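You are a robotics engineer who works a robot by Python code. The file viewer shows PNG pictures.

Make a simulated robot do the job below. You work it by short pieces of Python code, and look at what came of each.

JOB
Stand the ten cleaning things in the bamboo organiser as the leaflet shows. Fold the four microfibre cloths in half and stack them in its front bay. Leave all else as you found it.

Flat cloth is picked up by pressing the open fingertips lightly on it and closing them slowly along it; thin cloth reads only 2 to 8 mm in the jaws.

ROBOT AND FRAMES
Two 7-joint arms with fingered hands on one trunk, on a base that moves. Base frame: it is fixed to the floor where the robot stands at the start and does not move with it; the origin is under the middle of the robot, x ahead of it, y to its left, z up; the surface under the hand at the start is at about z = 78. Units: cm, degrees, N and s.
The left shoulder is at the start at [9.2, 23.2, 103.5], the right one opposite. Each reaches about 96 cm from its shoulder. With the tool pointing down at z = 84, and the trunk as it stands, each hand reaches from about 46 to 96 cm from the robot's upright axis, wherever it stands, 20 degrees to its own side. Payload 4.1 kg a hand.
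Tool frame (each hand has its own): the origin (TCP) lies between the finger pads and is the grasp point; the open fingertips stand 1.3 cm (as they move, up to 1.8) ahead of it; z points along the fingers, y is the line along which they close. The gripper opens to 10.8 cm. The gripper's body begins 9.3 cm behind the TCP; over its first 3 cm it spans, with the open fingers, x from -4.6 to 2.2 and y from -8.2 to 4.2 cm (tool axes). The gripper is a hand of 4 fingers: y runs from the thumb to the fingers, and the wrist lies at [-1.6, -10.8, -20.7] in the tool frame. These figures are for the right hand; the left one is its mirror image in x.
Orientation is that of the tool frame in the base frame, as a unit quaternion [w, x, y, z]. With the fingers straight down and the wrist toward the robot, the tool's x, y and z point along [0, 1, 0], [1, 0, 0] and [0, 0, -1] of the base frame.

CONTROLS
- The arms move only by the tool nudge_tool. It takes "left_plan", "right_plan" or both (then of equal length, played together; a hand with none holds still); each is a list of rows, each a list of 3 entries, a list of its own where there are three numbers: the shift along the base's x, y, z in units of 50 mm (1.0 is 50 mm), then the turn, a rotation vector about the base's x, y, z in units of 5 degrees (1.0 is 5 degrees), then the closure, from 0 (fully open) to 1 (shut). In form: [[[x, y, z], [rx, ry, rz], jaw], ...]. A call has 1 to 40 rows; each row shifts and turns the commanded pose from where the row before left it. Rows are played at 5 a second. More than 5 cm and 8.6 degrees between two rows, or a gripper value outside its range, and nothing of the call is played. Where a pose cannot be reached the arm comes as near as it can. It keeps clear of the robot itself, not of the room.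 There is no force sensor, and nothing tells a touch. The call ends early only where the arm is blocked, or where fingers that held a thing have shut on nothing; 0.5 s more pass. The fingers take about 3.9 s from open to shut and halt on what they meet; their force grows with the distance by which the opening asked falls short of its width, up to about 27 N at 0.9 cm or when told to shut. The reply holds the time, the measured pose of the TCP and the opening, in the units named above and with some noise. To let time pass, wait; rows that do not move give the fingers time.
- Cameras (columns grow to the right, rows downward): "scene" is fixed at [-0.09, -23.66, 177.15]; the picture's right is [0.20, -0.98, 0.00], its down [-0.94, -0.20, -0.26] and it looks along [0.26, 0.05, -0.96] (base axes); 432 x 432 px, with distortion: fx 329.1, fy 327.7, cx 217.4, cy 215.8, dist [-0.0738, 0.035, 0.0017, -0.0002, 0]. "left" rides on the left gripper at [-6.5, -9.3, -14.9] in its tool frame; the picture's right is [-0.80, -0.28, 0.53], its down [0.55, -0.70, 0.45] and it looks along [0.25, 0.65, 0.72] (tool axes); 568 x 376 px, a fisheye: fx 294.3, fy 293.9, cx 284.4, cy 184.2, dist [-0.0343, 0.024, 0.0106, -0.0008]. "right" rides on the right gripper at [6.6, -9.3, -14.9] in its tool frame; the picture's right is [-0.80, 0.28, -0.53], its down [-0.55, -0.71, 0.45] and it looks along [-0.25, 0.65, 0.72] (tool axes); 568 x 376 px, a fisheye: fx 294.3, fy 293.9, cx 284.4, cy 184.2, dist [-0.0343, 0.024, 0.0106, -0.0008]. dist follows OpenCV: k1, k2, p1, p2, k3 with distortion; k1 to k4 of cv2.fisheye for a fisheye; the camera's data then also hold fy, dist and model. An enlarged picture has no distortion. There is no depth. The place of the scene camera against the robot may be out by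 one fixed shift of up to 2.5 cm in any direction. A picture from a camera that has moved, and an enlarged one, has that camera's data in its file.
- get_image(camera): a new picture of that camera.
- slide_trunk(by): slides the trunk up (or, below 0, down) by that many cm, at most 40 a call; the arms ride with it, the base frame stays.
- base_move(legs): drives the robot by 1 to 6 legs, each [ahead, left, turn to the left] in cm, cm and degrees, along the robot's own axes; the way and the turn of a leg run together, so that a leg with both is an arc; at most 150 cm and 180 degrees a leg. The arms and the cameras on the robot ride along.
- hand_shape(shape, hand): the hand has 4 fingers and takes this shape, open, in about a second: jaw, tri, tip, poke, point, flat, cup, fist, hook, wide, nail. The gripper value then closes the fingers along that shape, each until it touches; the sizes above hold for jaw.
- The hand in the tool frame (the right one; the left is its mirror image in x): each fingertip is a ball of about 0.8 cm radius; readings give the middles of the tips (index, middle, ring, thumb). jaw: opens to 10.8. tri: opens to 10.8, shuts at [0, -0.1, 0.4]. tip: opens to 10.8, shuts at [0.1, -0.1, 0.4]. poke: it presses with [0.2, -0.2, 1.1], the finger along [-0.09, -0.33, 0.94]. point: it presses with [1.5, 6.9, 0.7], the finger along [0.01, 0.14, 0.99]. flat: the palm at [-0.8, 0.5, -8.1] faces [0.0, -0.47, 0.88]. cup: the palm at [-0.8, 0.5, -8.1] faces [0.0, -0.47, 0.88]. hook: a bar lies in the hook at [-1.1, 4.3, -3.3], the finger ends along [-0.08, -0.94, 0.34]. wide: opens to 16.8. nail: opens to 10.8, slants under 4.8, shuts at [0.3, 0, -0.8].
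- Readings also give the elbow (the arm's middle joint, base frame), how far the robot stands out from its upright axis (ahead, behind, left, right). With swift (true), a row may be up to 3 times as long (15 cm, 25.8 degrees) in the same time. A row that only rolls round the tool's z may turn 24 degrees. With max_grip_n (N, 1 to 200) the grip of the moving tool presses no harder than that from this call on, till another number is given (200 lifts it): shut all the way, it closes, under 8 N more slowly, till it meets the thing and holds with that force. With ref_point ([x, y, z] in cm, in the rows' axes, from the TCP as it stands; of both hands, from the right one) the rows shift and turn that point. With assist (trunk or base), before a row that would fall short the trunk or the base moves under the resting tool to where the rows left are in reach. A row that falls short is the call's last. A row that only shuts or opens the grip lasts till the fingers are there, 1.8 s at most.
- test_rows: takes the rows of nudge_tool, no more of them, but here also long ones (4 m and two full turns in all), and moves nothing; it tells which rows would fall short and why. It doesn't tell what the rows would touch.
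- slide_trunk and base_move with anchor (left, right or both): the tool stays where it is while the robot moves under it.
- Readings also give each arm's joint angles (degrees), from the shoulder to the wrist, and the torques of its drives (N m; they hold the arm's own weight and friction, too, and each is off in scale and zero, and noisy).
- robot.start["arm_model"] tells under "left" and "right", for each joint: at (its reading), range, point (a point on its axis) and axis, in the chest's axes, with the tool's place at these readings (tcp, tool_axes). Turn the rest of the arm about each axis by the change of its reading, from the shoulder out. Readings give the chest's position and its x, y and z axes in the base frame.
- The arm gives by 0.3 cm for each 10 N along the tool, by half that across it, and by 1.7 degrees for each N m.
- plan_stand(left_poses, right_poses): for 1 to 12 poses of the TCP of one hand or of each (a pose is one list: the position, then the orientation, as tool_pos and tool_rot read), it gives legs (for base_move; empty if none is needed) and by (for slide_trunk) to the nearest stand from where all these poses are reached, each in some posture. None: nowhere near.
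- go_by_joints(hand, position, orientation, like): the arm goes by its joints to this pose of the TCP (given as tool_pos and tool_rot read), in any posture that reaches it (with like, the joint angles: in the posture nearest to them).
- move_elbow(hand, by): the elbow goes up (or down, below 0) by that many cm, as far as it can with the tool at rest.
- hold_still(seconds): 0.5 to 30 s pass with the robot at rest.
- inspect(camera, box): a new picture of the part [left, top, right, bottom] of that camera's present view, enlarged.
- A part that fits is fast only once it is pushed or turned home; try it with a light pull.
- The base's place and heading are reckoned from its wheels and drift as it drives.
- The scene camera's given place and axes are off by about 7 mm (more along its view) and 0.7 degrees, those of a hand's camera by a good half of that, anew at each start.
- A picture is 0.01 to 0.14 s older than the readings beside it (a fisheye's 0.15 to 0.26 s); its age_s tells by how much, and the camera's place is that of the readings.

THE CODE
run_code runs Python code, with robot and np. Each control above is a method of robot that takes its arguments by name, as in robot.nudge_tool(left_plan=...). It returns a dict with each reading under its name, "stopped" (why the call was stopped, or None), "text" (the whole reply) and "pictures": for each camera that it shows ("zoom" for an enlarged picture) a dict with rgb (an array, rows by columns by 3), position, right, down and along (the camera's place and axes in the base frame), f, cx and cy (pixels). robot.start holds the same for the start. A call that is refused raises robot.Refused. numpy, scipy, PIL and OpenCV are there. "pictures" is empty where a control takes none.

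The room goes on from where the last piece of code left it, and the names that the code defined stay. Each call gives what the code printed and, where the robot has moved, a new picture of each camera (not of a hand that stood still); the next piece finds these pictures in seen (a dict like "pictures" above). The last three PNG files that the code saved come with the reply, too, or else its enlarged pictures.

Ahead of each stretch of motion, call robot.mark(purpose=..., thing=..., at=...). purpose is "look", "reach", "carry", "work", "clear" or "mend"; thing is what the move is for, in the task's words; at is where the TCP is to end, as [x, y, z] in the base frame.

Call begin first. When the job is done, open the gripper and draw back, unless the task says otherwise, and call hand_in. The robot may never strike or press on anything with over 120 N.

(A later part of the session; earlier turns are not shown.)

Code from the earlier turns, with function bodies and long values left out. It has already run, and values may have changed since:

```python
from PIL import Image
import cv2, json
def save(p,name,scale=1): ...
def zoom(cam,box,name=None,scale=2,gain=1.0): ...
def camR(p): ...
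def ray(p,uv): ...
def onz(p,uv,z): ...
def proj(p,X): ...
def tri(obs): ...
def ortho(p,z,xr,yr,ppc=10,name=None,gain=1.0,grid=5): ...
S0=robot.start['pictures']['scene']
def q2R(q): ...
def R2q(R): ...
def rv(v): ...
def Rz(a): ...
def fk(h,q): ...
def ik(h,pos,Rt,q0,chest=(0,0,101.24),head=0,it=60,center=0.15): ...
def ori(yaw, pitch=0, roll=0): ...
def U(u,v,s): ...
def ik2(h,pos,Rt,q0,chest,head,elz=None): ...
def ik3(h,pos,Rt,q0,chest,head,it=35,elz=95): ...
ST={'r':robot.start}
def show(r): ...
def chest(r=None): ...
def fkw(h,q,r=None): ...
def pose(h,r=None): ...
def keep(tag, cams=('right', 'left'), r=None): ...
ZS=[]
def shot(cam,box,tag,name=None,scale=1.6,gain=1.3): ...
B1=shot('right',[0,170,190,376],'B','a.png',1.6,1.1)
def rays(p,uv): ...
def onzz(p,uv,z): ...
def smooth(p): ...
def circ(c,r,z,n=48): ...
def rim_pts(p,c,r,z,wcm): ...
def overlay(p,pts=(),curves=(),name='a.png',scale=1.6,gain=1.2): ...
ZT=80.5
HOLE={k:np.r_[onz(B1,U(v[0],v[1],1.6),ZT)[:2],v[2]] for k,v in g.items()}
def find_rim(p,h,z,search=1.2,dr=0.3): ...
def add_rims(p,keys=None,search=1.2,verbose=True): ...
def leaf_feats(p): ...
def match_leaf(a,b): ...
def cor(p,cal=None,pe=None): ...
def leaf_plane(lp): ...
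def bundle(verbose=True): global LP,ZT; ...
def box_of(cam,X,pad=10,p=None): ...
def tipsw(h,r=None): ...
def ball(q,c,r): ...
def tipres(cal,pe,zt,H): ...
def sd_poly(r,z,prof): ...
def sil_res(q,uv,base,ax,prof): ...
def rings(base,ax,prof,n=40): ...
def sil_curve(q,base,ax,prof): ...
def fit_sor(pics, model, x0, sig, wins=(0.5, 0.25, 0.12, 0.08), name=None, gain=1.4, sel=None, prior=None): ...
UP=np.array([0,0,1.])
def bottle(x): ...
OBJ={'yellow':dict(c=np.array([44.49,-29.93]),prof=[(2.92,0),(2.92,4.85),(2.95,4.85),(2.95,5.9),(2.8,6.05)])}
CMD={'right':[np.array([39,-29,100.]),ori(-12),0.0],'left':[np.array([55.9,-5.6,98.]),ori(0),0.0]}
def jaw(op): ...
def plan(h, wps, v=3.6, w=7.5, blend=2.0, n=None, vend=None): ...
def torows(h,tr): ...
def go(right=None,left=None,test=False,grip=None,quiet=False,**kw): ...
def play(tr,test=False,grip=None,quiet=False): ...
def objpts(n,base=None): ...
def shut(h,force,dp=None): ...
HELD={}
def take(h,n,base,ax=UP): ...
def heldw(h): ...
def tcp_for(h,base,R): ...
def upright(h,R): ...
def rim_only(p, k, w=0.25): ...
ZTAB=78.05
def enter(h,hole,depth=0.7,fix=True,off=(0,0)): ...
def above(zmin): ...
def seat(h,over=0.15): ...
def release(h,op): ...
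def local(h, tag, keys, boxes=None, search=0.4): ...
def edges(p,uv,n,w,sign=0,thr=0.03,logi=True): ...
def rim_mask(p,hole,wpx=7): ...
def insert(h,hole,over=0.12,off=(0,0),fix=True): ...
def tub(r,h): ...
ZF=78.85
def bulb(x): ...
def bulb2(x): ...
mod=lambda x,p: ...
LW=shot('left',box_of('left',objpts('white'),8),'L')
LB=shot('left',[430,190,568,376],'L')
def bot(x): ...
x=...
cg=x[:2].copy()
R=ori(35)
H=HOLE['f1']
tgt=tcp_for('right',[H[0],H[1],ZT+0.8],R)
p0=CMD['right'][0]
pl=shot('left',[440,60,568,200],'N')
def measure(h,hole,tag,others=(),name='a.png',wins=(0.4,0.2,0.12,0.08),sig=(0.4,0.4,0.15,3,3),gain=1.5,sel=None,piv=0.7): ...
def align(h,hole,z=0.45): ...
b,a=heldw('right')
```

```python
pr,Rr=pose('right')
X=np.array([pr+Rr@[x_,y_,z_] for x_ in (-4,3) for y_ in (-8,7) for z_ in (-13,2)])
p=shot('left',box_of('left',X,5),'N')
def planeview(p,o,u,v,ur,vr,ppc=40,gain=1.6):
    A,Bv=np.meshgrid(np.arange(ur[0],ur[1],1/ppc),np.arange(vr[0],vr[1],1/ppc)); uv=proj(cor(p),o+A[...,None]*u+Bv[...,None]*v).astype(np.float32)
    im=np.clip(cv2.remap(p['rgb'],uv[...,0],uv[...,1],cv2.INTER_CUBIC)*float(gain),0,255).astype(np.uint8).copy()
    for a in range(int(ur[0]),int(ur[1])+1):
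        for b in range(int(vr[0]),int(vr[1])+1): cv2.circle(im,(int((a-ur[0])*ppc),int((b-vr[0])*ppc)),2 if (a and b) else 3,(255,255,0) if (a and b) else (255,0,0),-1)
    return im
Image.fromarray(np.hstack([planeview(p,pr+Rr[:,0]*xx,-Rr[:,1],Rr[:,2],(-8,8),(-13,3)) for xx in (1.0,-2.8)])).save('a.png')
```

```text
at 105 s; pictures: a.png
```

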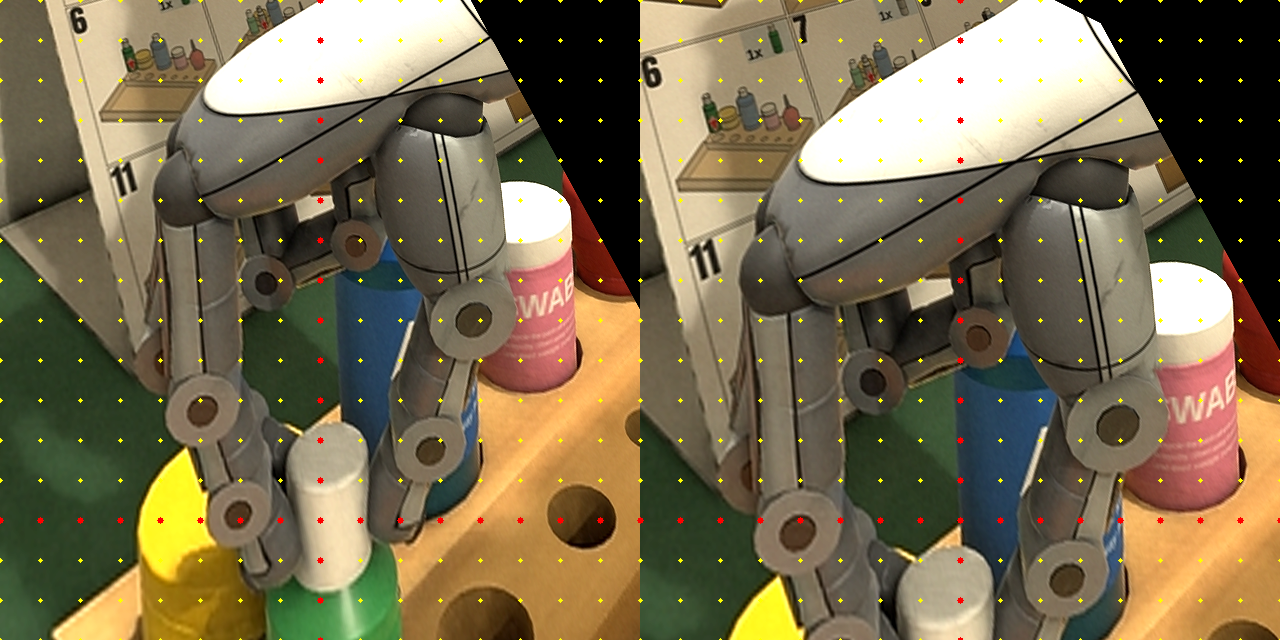

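```python
robot.mark(purpose='clear',thing='green lens bottle',at=(CMD['right'][0]+[0,0,4]).tolist())
r=release('right',3.4)
cw=OBJ['white']['c']; p0=CMD['right'][0]
robot.mark(purpose='reach',thing='white oil bottle',at=[cw[0],cw[1],86.3])
r=go([(p0+[-0.3,0,5],None,None),([25,-4,95],ori(30),None),([25,-28,94],ori(15),None),([cw[0],cw[1],92],ori(8),jaw(3.6)),([cw[0],cw[1],88.5],None,None)],v=3.8)
p=shot('right',box_of('right',objpts('white'),14),'O')
x=fit_sor([p,LW],lambda x,p:(np.array([x[0],x[1],ZTAB]),UP,bot(x[2:])),np.r_[cw,1.41,6.0,6.9,0.84,8.6],[.5,.5,.03,.4,.4,.1,.4],wins=(0.3,0.2,0.12,0.08),name='a.png')
OBJ['white']=dict(c=x[:2].copy(),prof=bot(x[2:]))
OB=shot('right',[20,150,250,376],'O','b.png',1.7,1.2)
```

```text
t 106.3 right at [32.49  2.29 89.25] err [-0.05  0.04  0.05] rot err [-0.1  0.2 -0. ] open 3.37 q [ 112   18  -82   90 -102   54 -122] elb [20.2, -38.2, 117.6]
t 110.4 right at [ 30.5  -45.32  88.51] err [-0.05 -0.04  0.01] rot err [-0.1 -0.1  0. ] open 3.37 q [  97   80  -89  116  -98   52 -138] elb [-3.3, -71.4, 115.8]
fit [ 30.52 -45.14   1.4    6.21   6.79   0.85   8.76] inliers [(100, 108), (51, 52)]
at 110 s; pictures: scene, right, a.png, b.png
```

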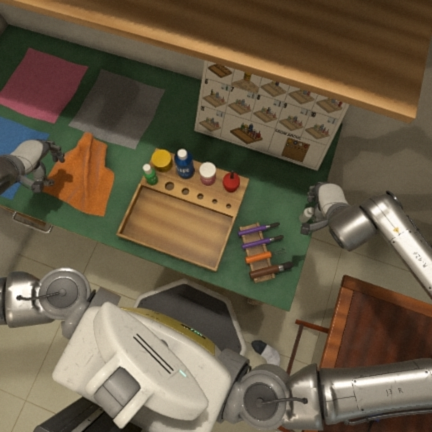

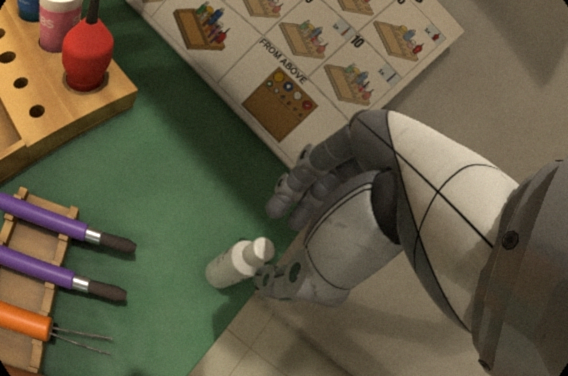

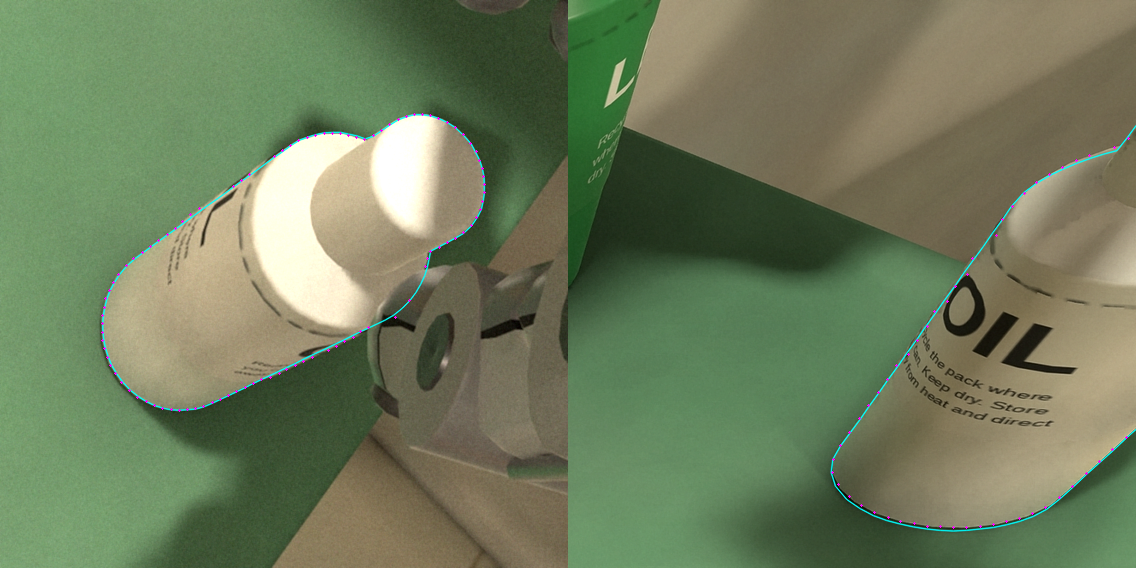

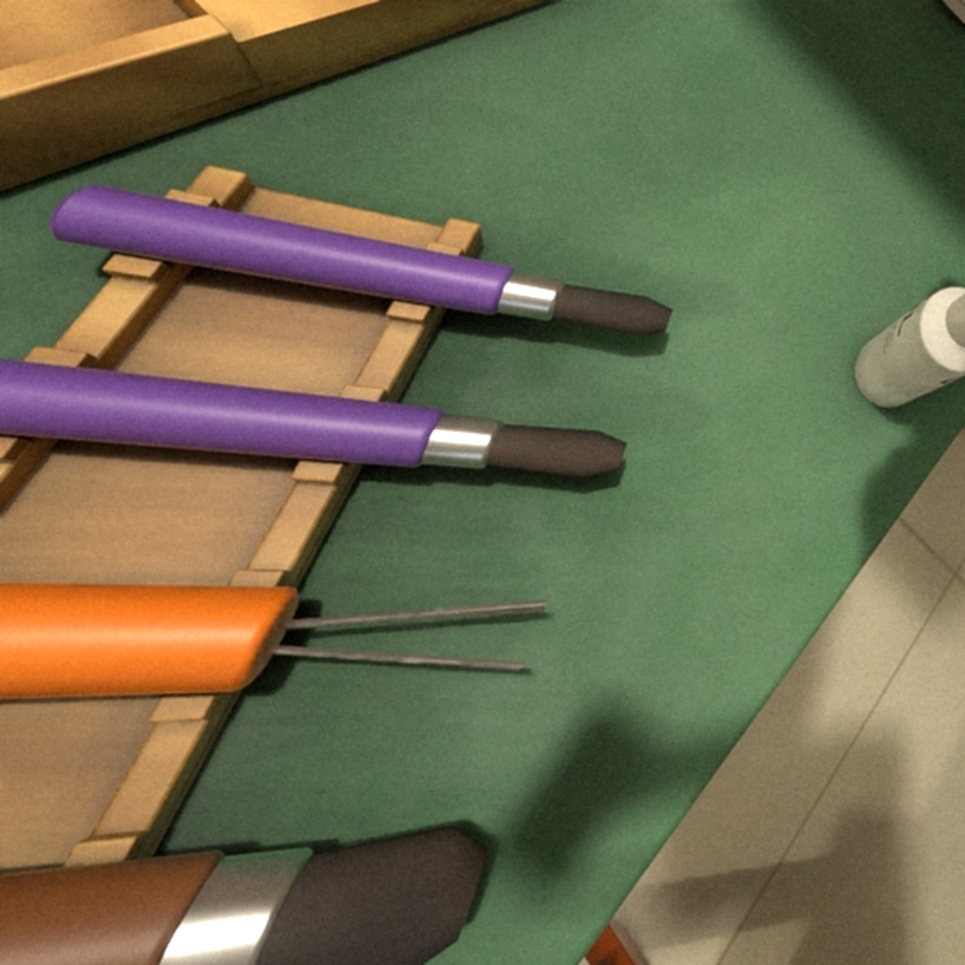

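```python
cw=OBJ['white']['c']; a_green=HELD['right']['a'].copy(); print(a_green)
r=go([([cw[0]+0.05,cw[1],86.4],None,jaw(3.0))],v=1.5)
r=shut('right',10)
p_,R_=CMD['right'][:2]; aw=R_@a_green; take('right','white',np.r_[cw,ZTAB+7.9]-aw*7.9,aw)
R=upright('right',ori(38)); H=HOLE['f2']; tgt=tcp_for('right',[H[0],H[1],ZT+1.0],R)
robot.mark(purpose='carry',thing='white oil bottle',at=tcp_for('right',[H[0],H[1],ZF],R).tolist())
p0=CMD['right'][0]
r=go([(p0+[0,0.3,5.5],None,None),([24.5,-30,93],ori(18),None),([24,-10,93],R,None),([27,-5,92.5],None,None),(tgt+[-0.4,-0.2,2.0],None,None),(tgt,None,None)],v=3.4)
local('right','P',['f3','f4','f5'])
pics=measure('right','f2','P',[('left','N')],gain=1.3)
```

```text
[ 0.01  0.05 -1.  ]
t 111.4 right at [ 30.55 -45.16  86.37] err [-0.02 -0.02 -0.03] rot err [-0.2 -0.   0. ] open 2.99 q [  97   79  -91  117 -100   50 -136] elb [-2.6, -71.3, 115.4]
t 113.3 right at [ 30.54 -45.16  86.45] err [-0.03 -0.02  0.05] rot err [-0.2 -0.   0. ] open 0.81 q [  97   79  -91  117 -100   50 -136] elb [-2.6, -71.3, 115.4]
tips [[1.05, 1.12, 0.44], [-0.87, 1.17, 0.36], [-2.71, -0.78, -6.34], [0.07, -1.43, 0.24]]
t 117.4 right at [31.54 -3.16 90.14] err [-0.05  0.01 -0.01] rot err [-0.1  0.3  0.2] open 0.79 q [ 110   26  -82   98 -100   52 -126] elb [19.29, -44.1, 118.1]
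rims ['f3', 'f4'] pose error [-0.02 -0.08 -0.02 -0.03  0.02 -0.  ]
fit [ 0.13  0.11 -0.03 -1.34 -0.8 ] inliers [(86, 91), (73, 78)]
bottom [31.78 -3.22 81.77] off hole [ 0.22 -0.03] above top 0.97 tilt [-0.8  1.3]
at 117 s; pictures: scene, right, a.png
```

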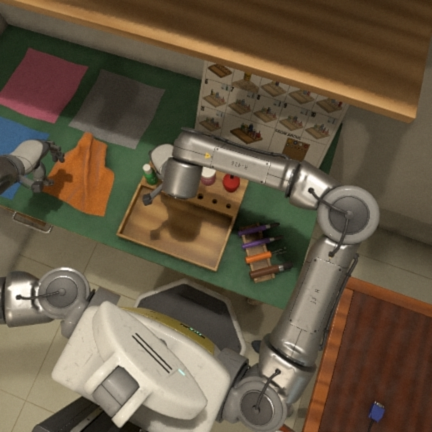

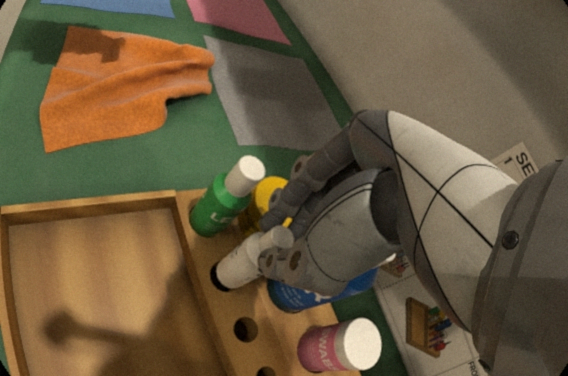

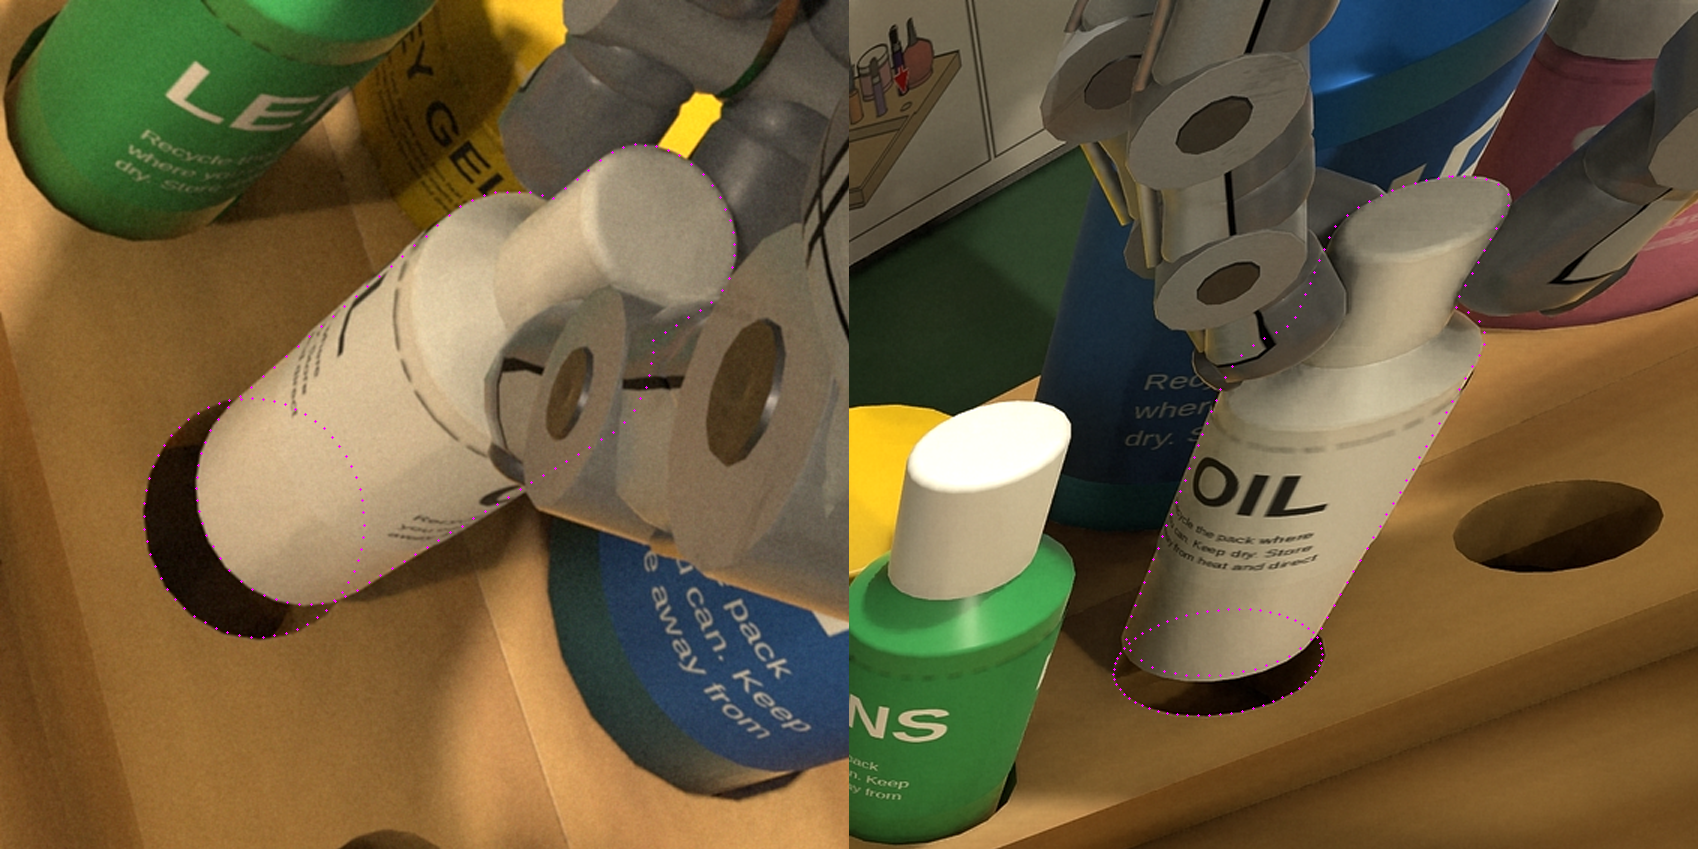

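```python
r=align('right','f2',0.55)
local('right','P2',['f3','f4','f5'])
pics=measure('right','f2','P2',[('left','N')],wins=(0.25,0.12,0.08),gain=1.3)
b,a=heldw('right'); assert np.linalg.norm(b[:2]-HOLE['f2'][:2])<0.2
r=insert('right','f2')
```

```text
t 118.3 right at [31.46 -3.28 89.77] err [-0.03  0.06  0.04] rot err [-0.2 -0.1  0.1] open 0.95 q [ 109   27  -82   99 -101   51 -125] elb [19.3, -44.7, 117.6]
rims ['f3', 'f4'] pose error [ 0.04 -0.1  -0.05 -0.02  0.   -0.01]
fit [ 0.05 -0.01  0.04 -0.67 -0.46] inliers [(88, 91), (93, 93)]
bottom [31.66 -3.26 81.39] off hole [ 0.1  -0.08] above top 0.59 tilt [-0.5  0.7]
t 119.8 right at [31.44 -3.26 88.46] err [-0.01  0.09  0.02] rot err [-0.   0.2  0.1] open 0.97 q [ 108   27  -82   99 -102   50 -124] elb [19.7, -44.9, 116.6]
t 121.3 right at [31.42 -3.34 87.18] err [-0.03  0.01  0.11] rot err [0.1 0.  0.2] open 0.97 q [ 107   26  -83  100 -104   50 -123] elb [19.9, -44.8, 115.9]
dtorque [-1.34 -0.76 -0.97  0.28  0.01  0.16 -0.06]
at 121 s; pictures: scene, right, a.png
```

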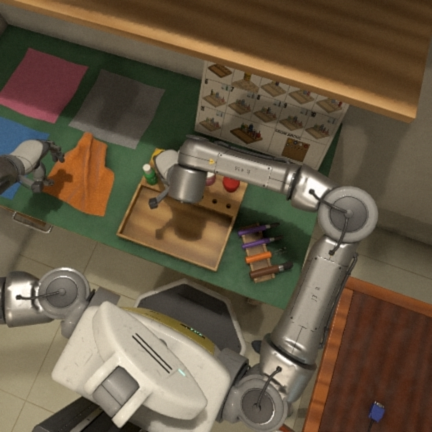

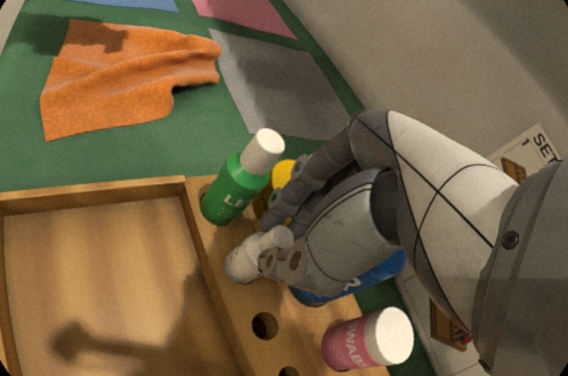

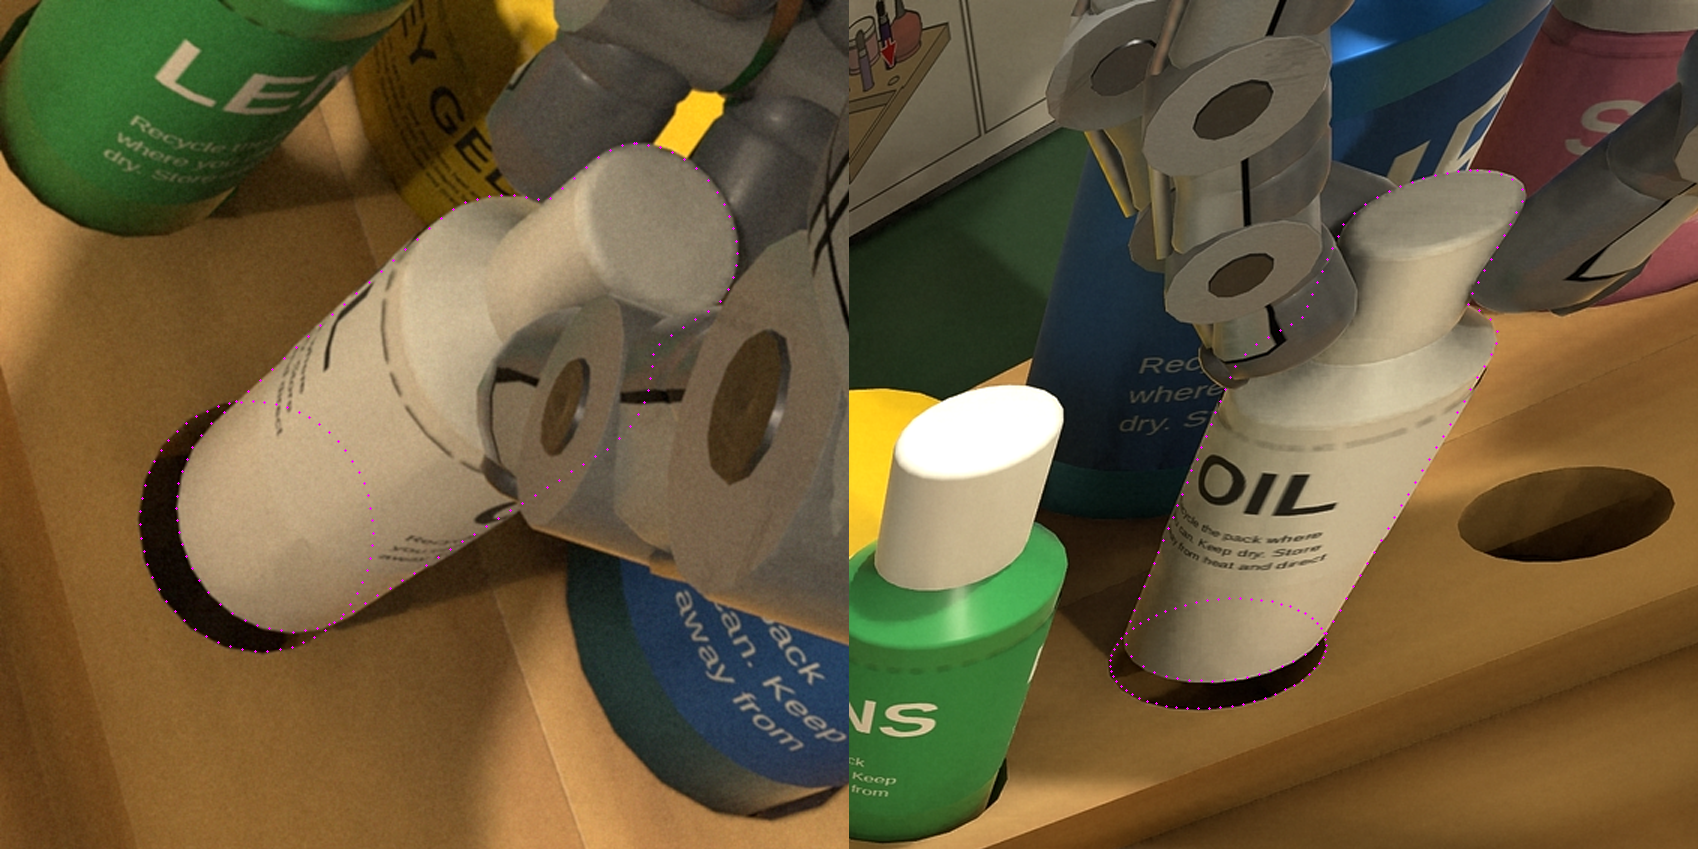

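```python
def axis_of(hd,pt): return np.array([np.cos(np.radians(hd))*np.cos(np.radians(pt)),np.sin(np.radians(hd))*np.cos(np.radians(pt)),np.sin(np.radians(pt))])
def brush(x): # r, handle len, ferrule r, ferrule end, tuft r, tuft max at, tip r, len
    return [(x[0]-0.05,0),(x[0],0.08),(x[0],x[1]),(x[2],x[1]),(x[2],x[3]),(x[4],x[5]),(x[6],x[7])]
BP=[ZS[3],B1,OB,LB]
for p in BP: p.pop('mask',None)
qa,qb=cor(ZS[3]),cor(B1)
ini={'brown':([9.6,-31.6,80,-63,0],[1.1,8.4,0.95,9.7,1.2,11.8,0.6,12.8]),'orange':([13.6,-29.8,79.8,-63,0],[0.9,7.8]),'p2':([17.4,-28.0,79.6,-64,0],[0.7,8.5,0.58,9.8,0.65,12,0.3,12.8]),'p1':([21,-26.3,79.6,-64,0],[0.7,8.5,0.58,9.8,0.65,12,0.3,12.8])}
def prof_of(n,x): return [(x[0]-0.05,0),(x[0],0.08),(x[0],x[1]-0.08),(x[0]-0.05,x[1])] if n=='orange' else brush(x)
for n,(a,b) in ini.items():
    sg=[1,1,.6,4,1.5]+([.1,.6] if n=='orange' else [.1,.6,.15,.6,.2,.6,.2,.6])
    x=fit_sor(BP,lambda x,p:(np.array(x[:3]),axis_of(x[3],x[4]),prof_of(n,x[5:])),a+b,sg,wins=(0.6,0.4,0.25,0.12,0.08))
    OBJ[n]=dict(b=x[:3].copy(),a=axis_of(x[3],x[4]),hd=x[3],prof=prof_of(n,x[5:]))
ims=[overlay(p,[sil_curve(cor(p),OBJ[n]['b'],OBJ[n]['a'],OBJ[n]['prof'])[0] for n in ini],[],None,1.3,1.2)[:736,:736] for p in BP]
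Image.fromarray(np.vstack([np.hstack(ims[:2]),np.hstack(ims[2:])])).save('a.png')
```

```text
fit [  9.88 -31.92  80.26 -64.06  -0.12   1.12   8.34   0.93   9.63   1.15  11.98   0.6   12.82] inliers [(71, 107), (71, 80), (16, 19), (0, 0)]
fit [ 13.82 -29.97  80.   -64.02   0.32   0.91   7.46] inliers [(98, 109), (104, 110), (22, 40), (0, 0)]
fit [ 17.67 -28.26  79.95 -64.45  -0.59   0.7    8.27   0.49   9.48   0.67  11.66   0.37  12.72] inliers [(59, 108), (86, 101), (72, 74), (96, 98)]
fit [ 21.26 -26.53  79.9  -64.13   0.39   0.71   8.26   0.5    9.67   0.59  11.81   0.37  12.63] inliers [(71, 96), (101, 111), (79, 99), (92, 100)]
at 121 s; pictures: a.png
```

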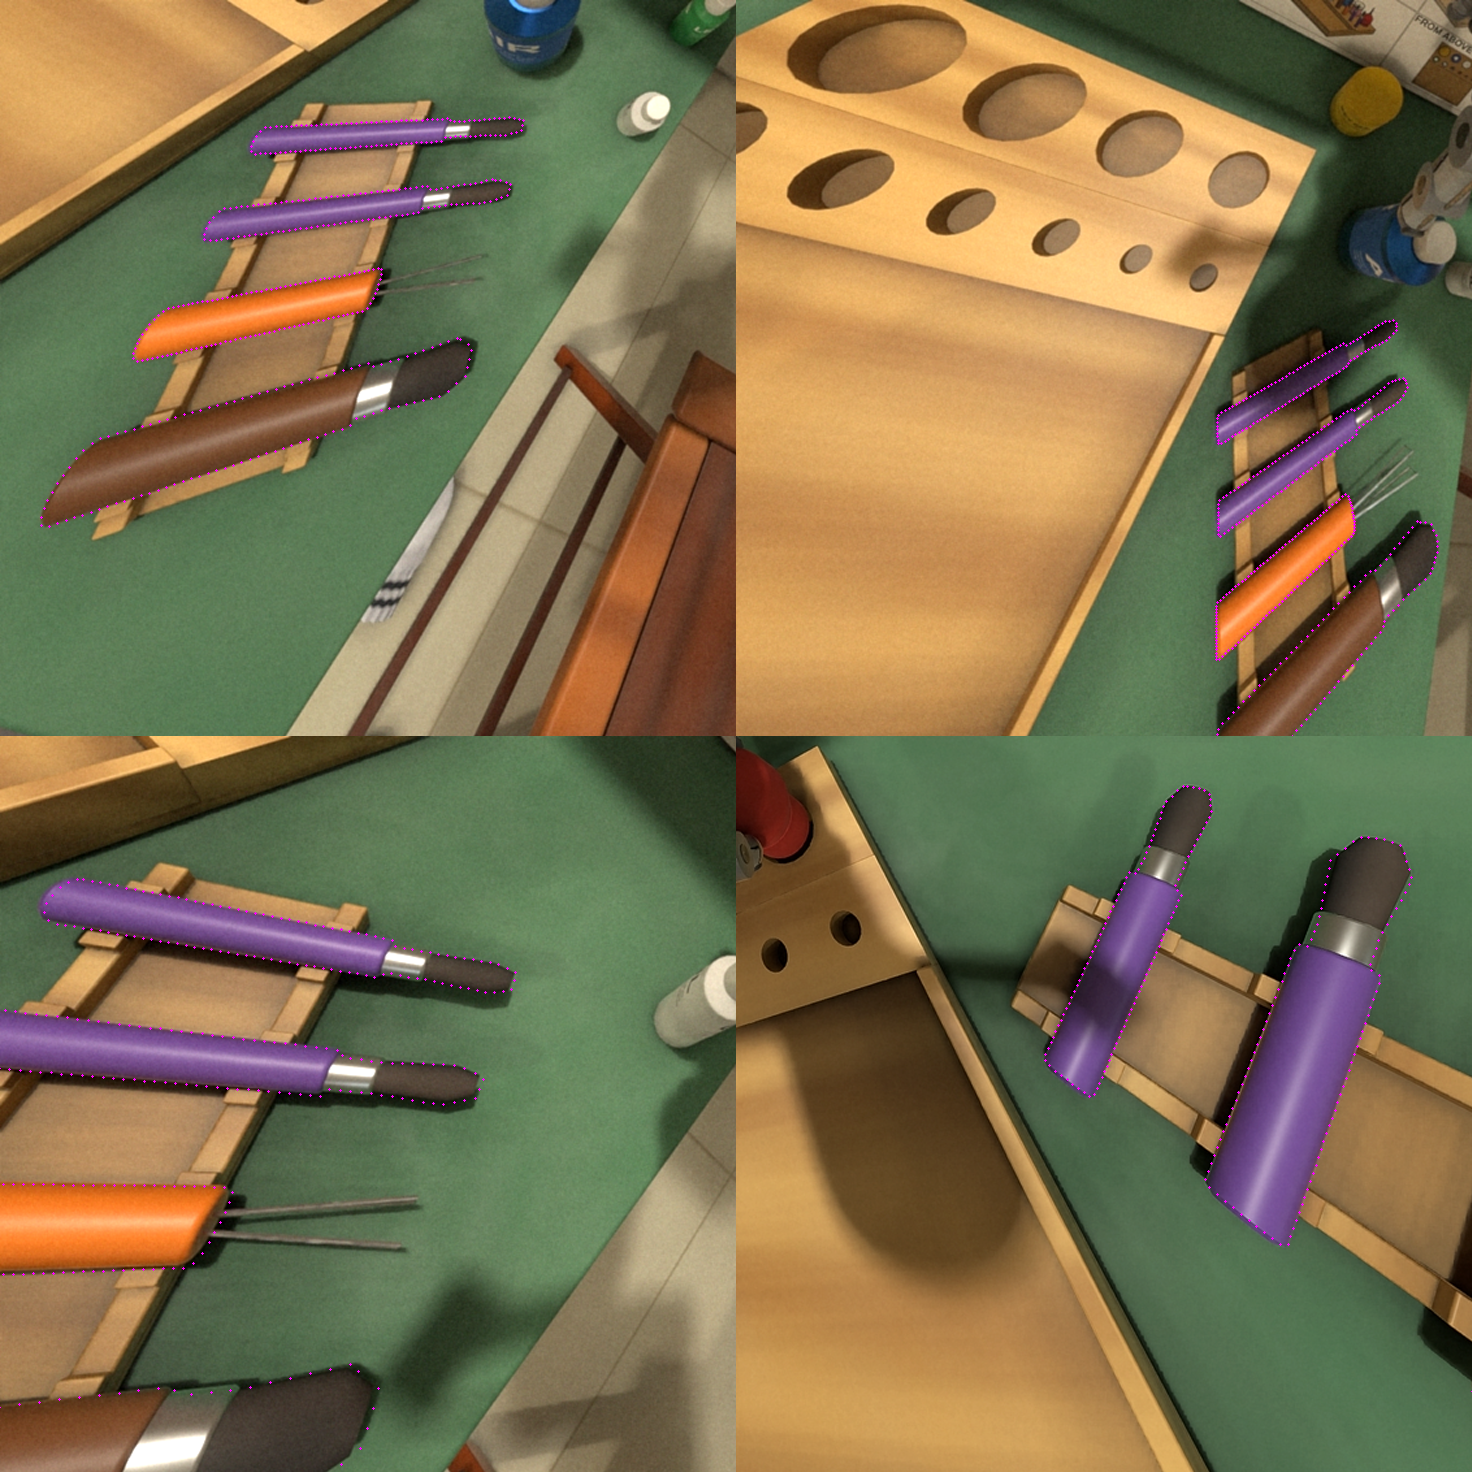

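```python
av=axis_of(-64.1,0); nv=np.array([-av[1],av[0],0]); o=OBJ['brown']['b'].copy(); o[2]=79.3
Image.fromarray(np.hstack([planeview(p,o,av,-nv,(-2,14),(-16,4),40,1.2) for p in (B1,ZS[3])])).save('a.png')
LEAN=27
c0=np.array(ST['r']['chest position'])
for dz in (0,-5,-9):
    print('dz',dz)
    for n,p_,R_ in [(n,OBJ[n]['b']+4.5*OBJ[n]['a'],ori(25.9,0,LEAN)) for n in ('brown','p1')]+[(k+' %d'%yw,np.r_[HOLE[k][:2],83.3],ori(yw,0,LEAN-90)) for k in ('f3','f6') for yw in (85,100,115)]:
        q,e,m,P=ik3('right',p_,R_,[70,60,-65,105,-110,60,-135],c0+[0,0,dz],-13.4,it=80,elz=86)
        A=fk('right',q)[3]@Rz(-13.4).T
        print('  %-7s err %.1f marg %3.0f'%(n,e,m),q.round(0),'elbow',P[3].round(0),'fore end',(P[5]-6.4*A[5]).round(0))
```

```text
dz 0
  brown   err 0.0 marg  10 [  17.   69.  -16.  134.  -89.   62. -159.] elbow [-15. -73.  89.] fore end [ 11. -55.  97.]
  p1      err 0.0 marg  21 [  55.   67.  -57.  120.  -90.   46. -151.] elbow [ -1. -72.  97.] fore end [ 23. -49.  97.]
  f3 85   err 0.0 marg  -0 [ 103.   24.  -92.  130. -164.   69. -145.] elbow [ 21. -44. 113.] fore end [ 13. -15. 100.]
  f3 100  err 0.0 marg   0 [  91.   34.  -84.  129. -164.   48. -166.] elbow [ 19. -53. 107.] fore end [ 17. -21. 100.]
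  f3 115  err 0.0 marg  -2 [  95.   40.  -90.  125. -166.   23. -168.] elbow [ 17. -55. 110.] fore end [ 21. -24. 100.]
  f6 85   err 0.0 marg  -1 [  84.   51.  -81.  143. -165.   60. -165.] elbow [ 13. -63. 106.] fore end [ 12. -30. 100.]
  f6 100  err 0.0 marg  -1 [  84.   59.  -84.  138. -163.   33. -173.] elbow [  9. -66. 107.] fore end [ 16. -35. 100.]
  f6 115  err 0.0 marg  -6 [  91.   62.  -94.  132. -170.    8. -170.] elbow [  7. -66. 111.] fore end [ 19. -38. 100.]
dz -5
  brown   err 0.0 marg   9 [  23.   70.  -12.  135.  -84.   67. -154.] elbow [-13. -74.  86.] fore end [ 11. -55.  97.]
  p1      err 0.0 marg  23 [  52.   64.  -43.  120.  -89.   57. -149.] elbow [ -1. -72.  91.] fore end [ 23. -49.  97.]
  f3 85   err 0.0 marg   7 [ 111.   27.  -90.  130. -157.   66. -144.] elbow [ 19. -44. 113.] fore end [ 13. -15. 100.]
  f3 100  err 0.0 marg   5 [ 102.   37.  -86.  130. -159.   45. -159.] elbow [ 18. -52. 110.] fore end [ 16. -20. 100.]
  f3 115  err 0.0 marg   4 [ 102.   42.  -89.  125. -159.   21. -168.] elbow [ 16. -55. 110.] fore end [ 21. -24. 100.]
  f6 85   err 0.0 marg   0 [  95.   53.  -83.  144. -158.   58. -160.] elbow [ 12. -62. 108.] fore end [ 12. -30. 100.]
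  f6 100  err 0.0 marg   4 [  95.   61.  -87.  139. -158.   31. -168.] elbow [  8. -65. 109.] fore end [ 15. -34. 100.]
  f6 115  err 0.0 marg  -0 [ 100.   64.  -96.  132. -160.    5. -172.] elbow [  6. -66. 111.] fore end [ 19. -38. 100.]
dz -9
  brown   err 0.0 marg  10 [  29.   74.  -12.  134.  -79.   67. -151.] elbow [-12. -75.  85.] fore end [ 12. -55.  97.]
  p1      err 0.0 marg  24 [  54.   63.  -37.  120.  -86.   64. -147.] elbow [  1. -71.  87.] fore end [ 23. -49.  97.]
  f3 85   err 0.0 marg  13 [ 117.   30.  -89.  130. -151.   62. -143.] elbow [ 17. -44. 114.] fore end [ 13. -15. 100.]
  f3 100  err 0.0 marg  10 [ 110.   39.  -87.  129. -154.   42. -156.] elbow [ 16. -51. 111.] fore end [ 16. -20. 100.]
  f3 115  err 0.0 marg   6 [ 110.   44.  -91.  125. -158.   19. -161.] elbow [ 14. -54. 111.] fore end [ 20. -23. 100.]
  f6 85   err 0.0 marg   1 [ 105.   55.  -85.  143. -152.   54. -156.] elbow [ 10. -61. 109.] fore end [ 12. -29. 100.]
  f6 100  err 0.0 marg   5 [ 104.   64.  -89.  139. -153.   28. -166.] elbow [  6. -65. 109.] fore end [ 15. -34. 100.]
  f6 115  err 0.0 marg   3 [ 109.   66.  -99.  133. -161.    3. -165.] elbow [  4. -65. 111.] fore end [ 19. -37. 100.]
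at 121 s; pictures: a.png
```

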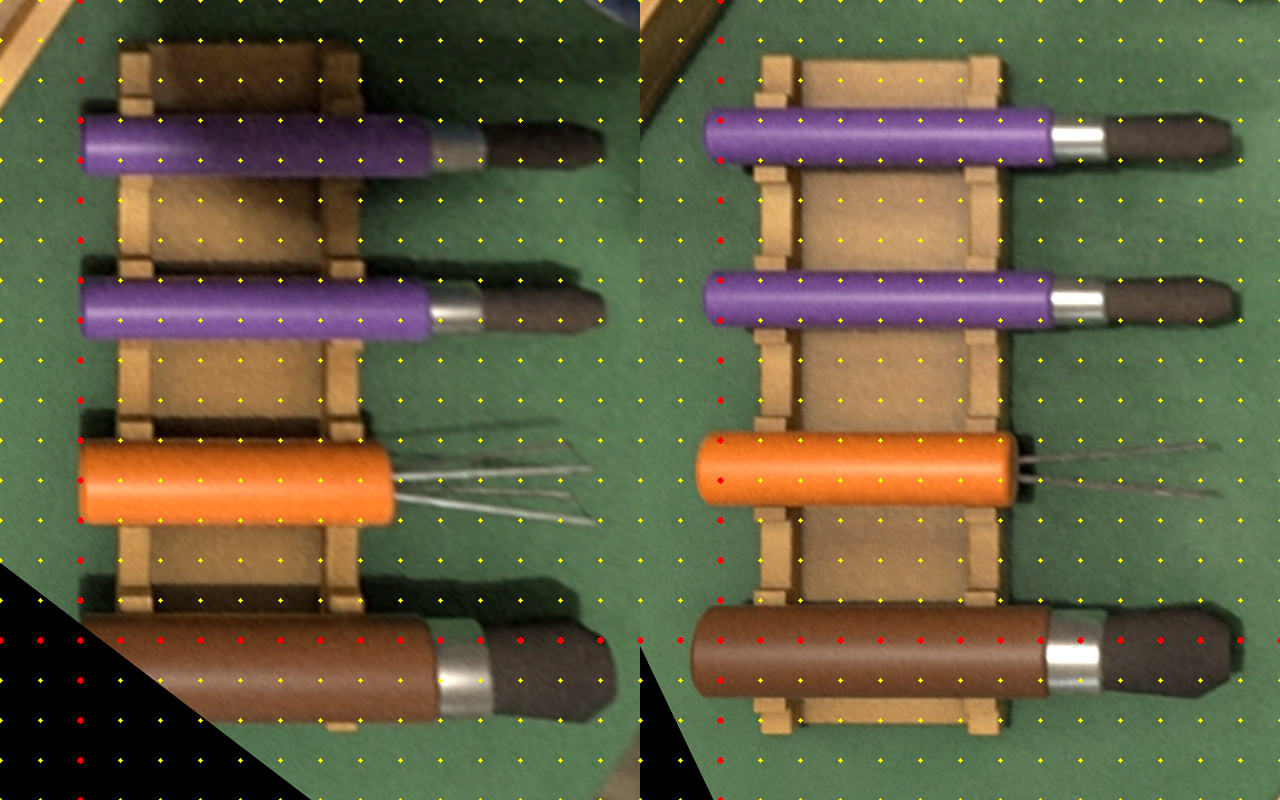

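```python
def pickR(pitch,lean,hd=-64.1):
    a=axis_of(hd,0); return rv(a*pitch)@ori(hd+90,0,lean)
print(pickR(10,27))
for back,right,dz in ((0,0,-12),(6,0,-7),(8,0,-10),(6,-3,-10)):
    print('back',back,right,'dz',dz)
    cc=c0+Rz(-13.4)@np.array([-back,-right,dz])
    for n,p_,R_ in [(n,OBJ[n]['b']+4.5*OBJ[n]['a'],pickR(10,LEAN)) for n in ('brown','p1')]+[(k+' %d'%yw,np.r_[HOLE[k][:2],83.3],ori(yw,0,LEAN-90)) for k in ('f3','f6') for yw in (90,105)]:
        q,e,m,P=ik3('right',p_,R_,[70,60,-65,105,-110,60,-135],cc,-13.4,it=80,elz=86)
        print('  %-7s err %.1f marg %3.0f'%(n,e,m),q.round(0),'elbow',P[3].round(0))
print(*tri([(cor(ZS[3]),U(860,438,1.6)),(cor(dict(S0,cam='scene',tag='B')),(345,276))]))
```

```text
[[-0.46  0.89 -0.06]
 [ 0.77  0.43  0.48]
 [ 0.45  0.17 -0.88]]
back 0 0 dz -12
  brown   err 0.0 marg   8 [  22.   78.   -4.  136.  -75.   56. -158.] elbow [-16. -75.  84.]
  p1      err 0.0 marg  20 [  52.   68.  -35.  124.  -86.   53. -150.] elbow [ -2. -73.  86.]
  f3 90   err 0.0 marg  15 [ 119.   35.  -88.  129. -149.   53. -147.] elbow [ 15. -47. 113.]
  f3 105  err 0.0 marg  12 [ 115.   43.  -89.  128. -152.   31. -157.] elbow [ 14. -52. 111.]
  f6 90   err 0.0 marg   3 [ 112.   60.  -89.  141. -149.   42. -157.] elbow [  7. -62. 110.]
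  f6 105  err 0.0 marg   7 [ 113.   66.  -96.  136. -151.   16. -165.] elbow [  4. -64. 110.]
back 6 0 dz -7
  brown   err 0.0 marg   7 [  24.   70.  -13.  127.  -81.   57. -165.] elbow [-19. -72.  84.]
  p1      err 0.0 marg  11 [  48.   61.  -36.  113.  -88.   54. -161.] elbow [ -6. -69.  86.]
  f3 90   err 0.0 marg   8 [ 109.   35.  -90.  122. -156.   47. -153.] elbow [ 12. -48. 111.]
  f3 105  err 0.0 marg   5 [ 108.   41.  -92.  119. -159.   25. -159.] elbow [ 10. -52. 111.]
  f6 90   err 0.0 marg   5 [ 103.   58.  -92.  133. -159.   36. -159.] elbow [  3. -61. 111.]
  f6 105  err 0.0 marg   3 [ 105.   62.  -97.  127. -161.   11. -165.] elbow [  1. -63. 111.]
back 8 0 dz -10
  brown   err 0.0 marg   7 [  31.   72.  -16.  124.  -78.   58. -165.] elbow [-19. -72.  83.]
  p1      err 0.0 marg  10 [  53.   61.  -38.  109.  -84.   54. -162.] elbow [ -7. -69.  85.]
  f3 90   err 0.0 marg  11 [ 115.   37.  -92.  118. -153.   41. -152.] elbow [  8. -47. 112.]
  f3 105  err 0.0 marg   9 [ 111.   42.  -93.  115. -153.   19. -163.] elbow [  7. -51. 111.]
  f6 90   err 0.0 marg  10 [ 110.   59.  -95.  129. -154.   30. -159.] elbow [  0. -60. 111.]
  f6 105  err 0.0 marg   5 [ 111.   62. -101.  123. -159.    6. -162.] elbow [ -2. -61. 111.]
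back 6 -3 dz -10
  brown   err 0.0 marg   3 [  21.   72.   -5.  125.  -75.   62. -169.] elbow [-20. -70.  82.]
  p1      err 0.0 marg   8 [  48.   64.  -33.  112.  -82.   56. -164.] elbow [ -7. -68.  84.]
  f3 90   err 0.0 marg  11 [ 113.   41.  -91.  125. -153.   44. -153.] elbow [ 10. -48. 112.]
  f3 105  err 0.0 marg   9 [ 110.   47.  -92.  121. -153.   21. -163.] elbow [  8. -51. 110.]
  f6 90   err 0.0 marg  10 [ 109.   64.  -95.  134. -154.   30. -160.] elbow [  0. -60. 110.]
  f6 105  err 0.0 marg   5 [ 111.   67. -102.  127. -156.    5. -167.] elbow [ -2. -61. 111.]
[ 16.69 -62.63  70.03] [0.07 0.07]
at 121 s; pictures: none, as the robot has not moved
```

```python
robot.mark(purpose='clear',thing='white oil bottle',at=[22,-18,99])
r=release('right',2.8)
p0=CMD['right'][0]
r=go([(p0+[-0.3,0,5.5],None,None),([26,-7,97],None,None),([22,-18,99],ori(28,0,8),None)],v=3.6)
robot.mark(purpose='reach',thing='brown brush',at=[22,-18,90])
before={h:pose(h)[0] for h in CMD}
r=show(robot.slide_trunk(by=-9))
for h in CMD: print(h,pose(h)[0]-before[h]); CMD[h][0]=CMD[h][0]+[0,0,-9]
def pick_pose(n,s=4.45,pitch=10,lean=LEAN,dy=0.0,up=0.0):
    o=OBJ[n]; R=pickR(pitch,lean,o['hd']); return o['b']+s*o['a']-R@np.array([0,dy,0.38])-R[:,2]*up,R
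p_,R_=pick_pose('brown')
go([([15,-33,89],R_,None),(p_-R_[:,2]*4,None,None),(p_,None,None)],test=True)
```

```text
t 122.7 right at [31.44 -3.29 87.1 ] err [-0.01  0.06  0.03] rot err [0.1 0.  0.1] open 2.81 q [ 107   26  -83  100 -104   50 -123] elb [19.9, -44.8, 115.9]
t 125.3 right at [ 21.92 -17.91  98.98] err [-0.08  0.09 -0.02] rot err [0.2 0.  0.2] open 2.83 q [ 112   55  -75  121  -86   58 -122] elb [9.2, -59.8, 122.4]
t 127.0 stopped None base [-19.14, -12.56, -13.4] chest [-19.07, -12.4, 92.34]
left [24.89, 24.94, 85.98] [-0.002, 0.676, 0.737, -0.001] open 5.06 tri q [82.7, 138.6, -73.7, 132.7, -84.8, 60.1, -143.2] elbow [-14.3, 43.1, 107.3]
right [21.95, -17.97, 90.06] [-0.061, 0.512, 0.856, 0.036] open 2.83 tri q [111.8, 55.2, -75.5, 120.7, -85.5, 57.6, -121.8] elbow [9.1, -59.8, 113.5]
right [ 0.03 -0.06 -8.92]
left [-0.06  0.01 -8.96]
10 rows: every row is in reach
right fingertips at the last pose, as now bent (base frame): [[13.3, -34.2, 81.0], [14.1, -35.7, 80.2], [12.7, -41.4, 84.5], [9.8, -37.0, 79.9]]
at 127 s; pictures: scene, right, left
```

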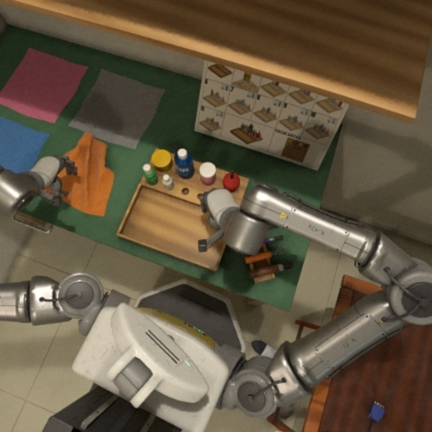

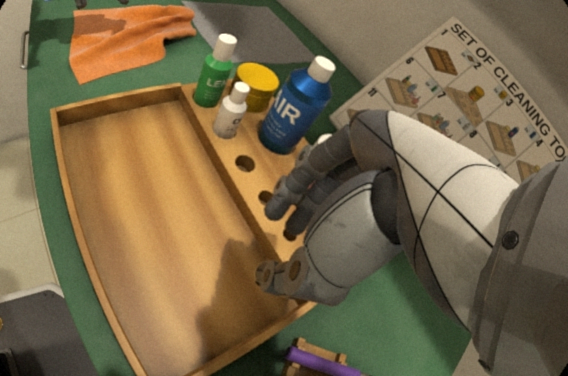

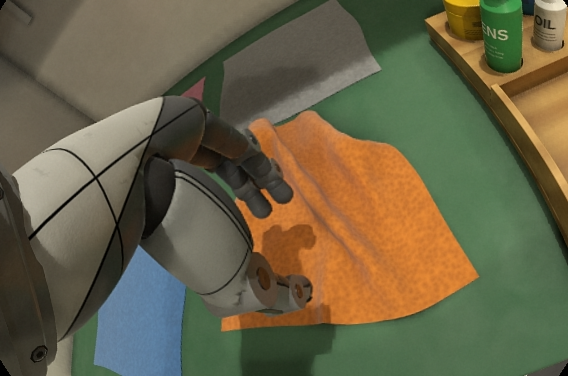

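```python
robot.mark(purpose='reach',thing='brown brush',at=p_.tolist())
r=go([([15,-33,88],R_,None),(p_+[0,0,3.3],None,jaw(2.9))],v=3.2)
print(r['right_fingertips'])
def remeasure(n,tag,name='a.png'):
    o=OBJ[n]; p=shot('right',box_of('right',np.vstack(rings(o['b'],o['a'],o['prof'],8)),14),tag)
    x=fit_sor([p],lambda x,p:(np.array(x[:3]),axis_of(x[3],0),o['prof']),np.r_[o['b'],o['hd']],[.3,.3,.05,1.5],wins=(0.3,0.2,0.12,0.08))
    print('moved by',x[:3]-o['b'],x[3]-o['hd']); o['b']=x[:3].copy(); o['hd']=x[3]; o['a']=axis_of(x[3],0)
    overlay(p,[sil_curve(cor(p),o['b'],o['a'],o['prof'])[0]],[],name,1.5,1.4)
remeasure('brown','Q')
```

```text
t 130.1 right at [ 11.76 -36.09  83.8 ] err [-0.09  0.01 -0.09] rot err [-0.2 -0.1  0.1] open 2.86 q [  35  101  -31  139  -59   32 -172] elb [-19.8, -75.0, 100.6]
[[1.06, 2.21, 0.41], [-0.98, 2.2, 0.38], [-2.74, -0.84, -6.0], [-0.13, -2.21, 0.36]]
fit [  9.85 -31.67  80.22 -64.03] inliers [(67, 75)]
moved by [-0.02  0.25 -0.04] 0.03497183597255571
at 130 s; pictures: scene, right, a.png
```

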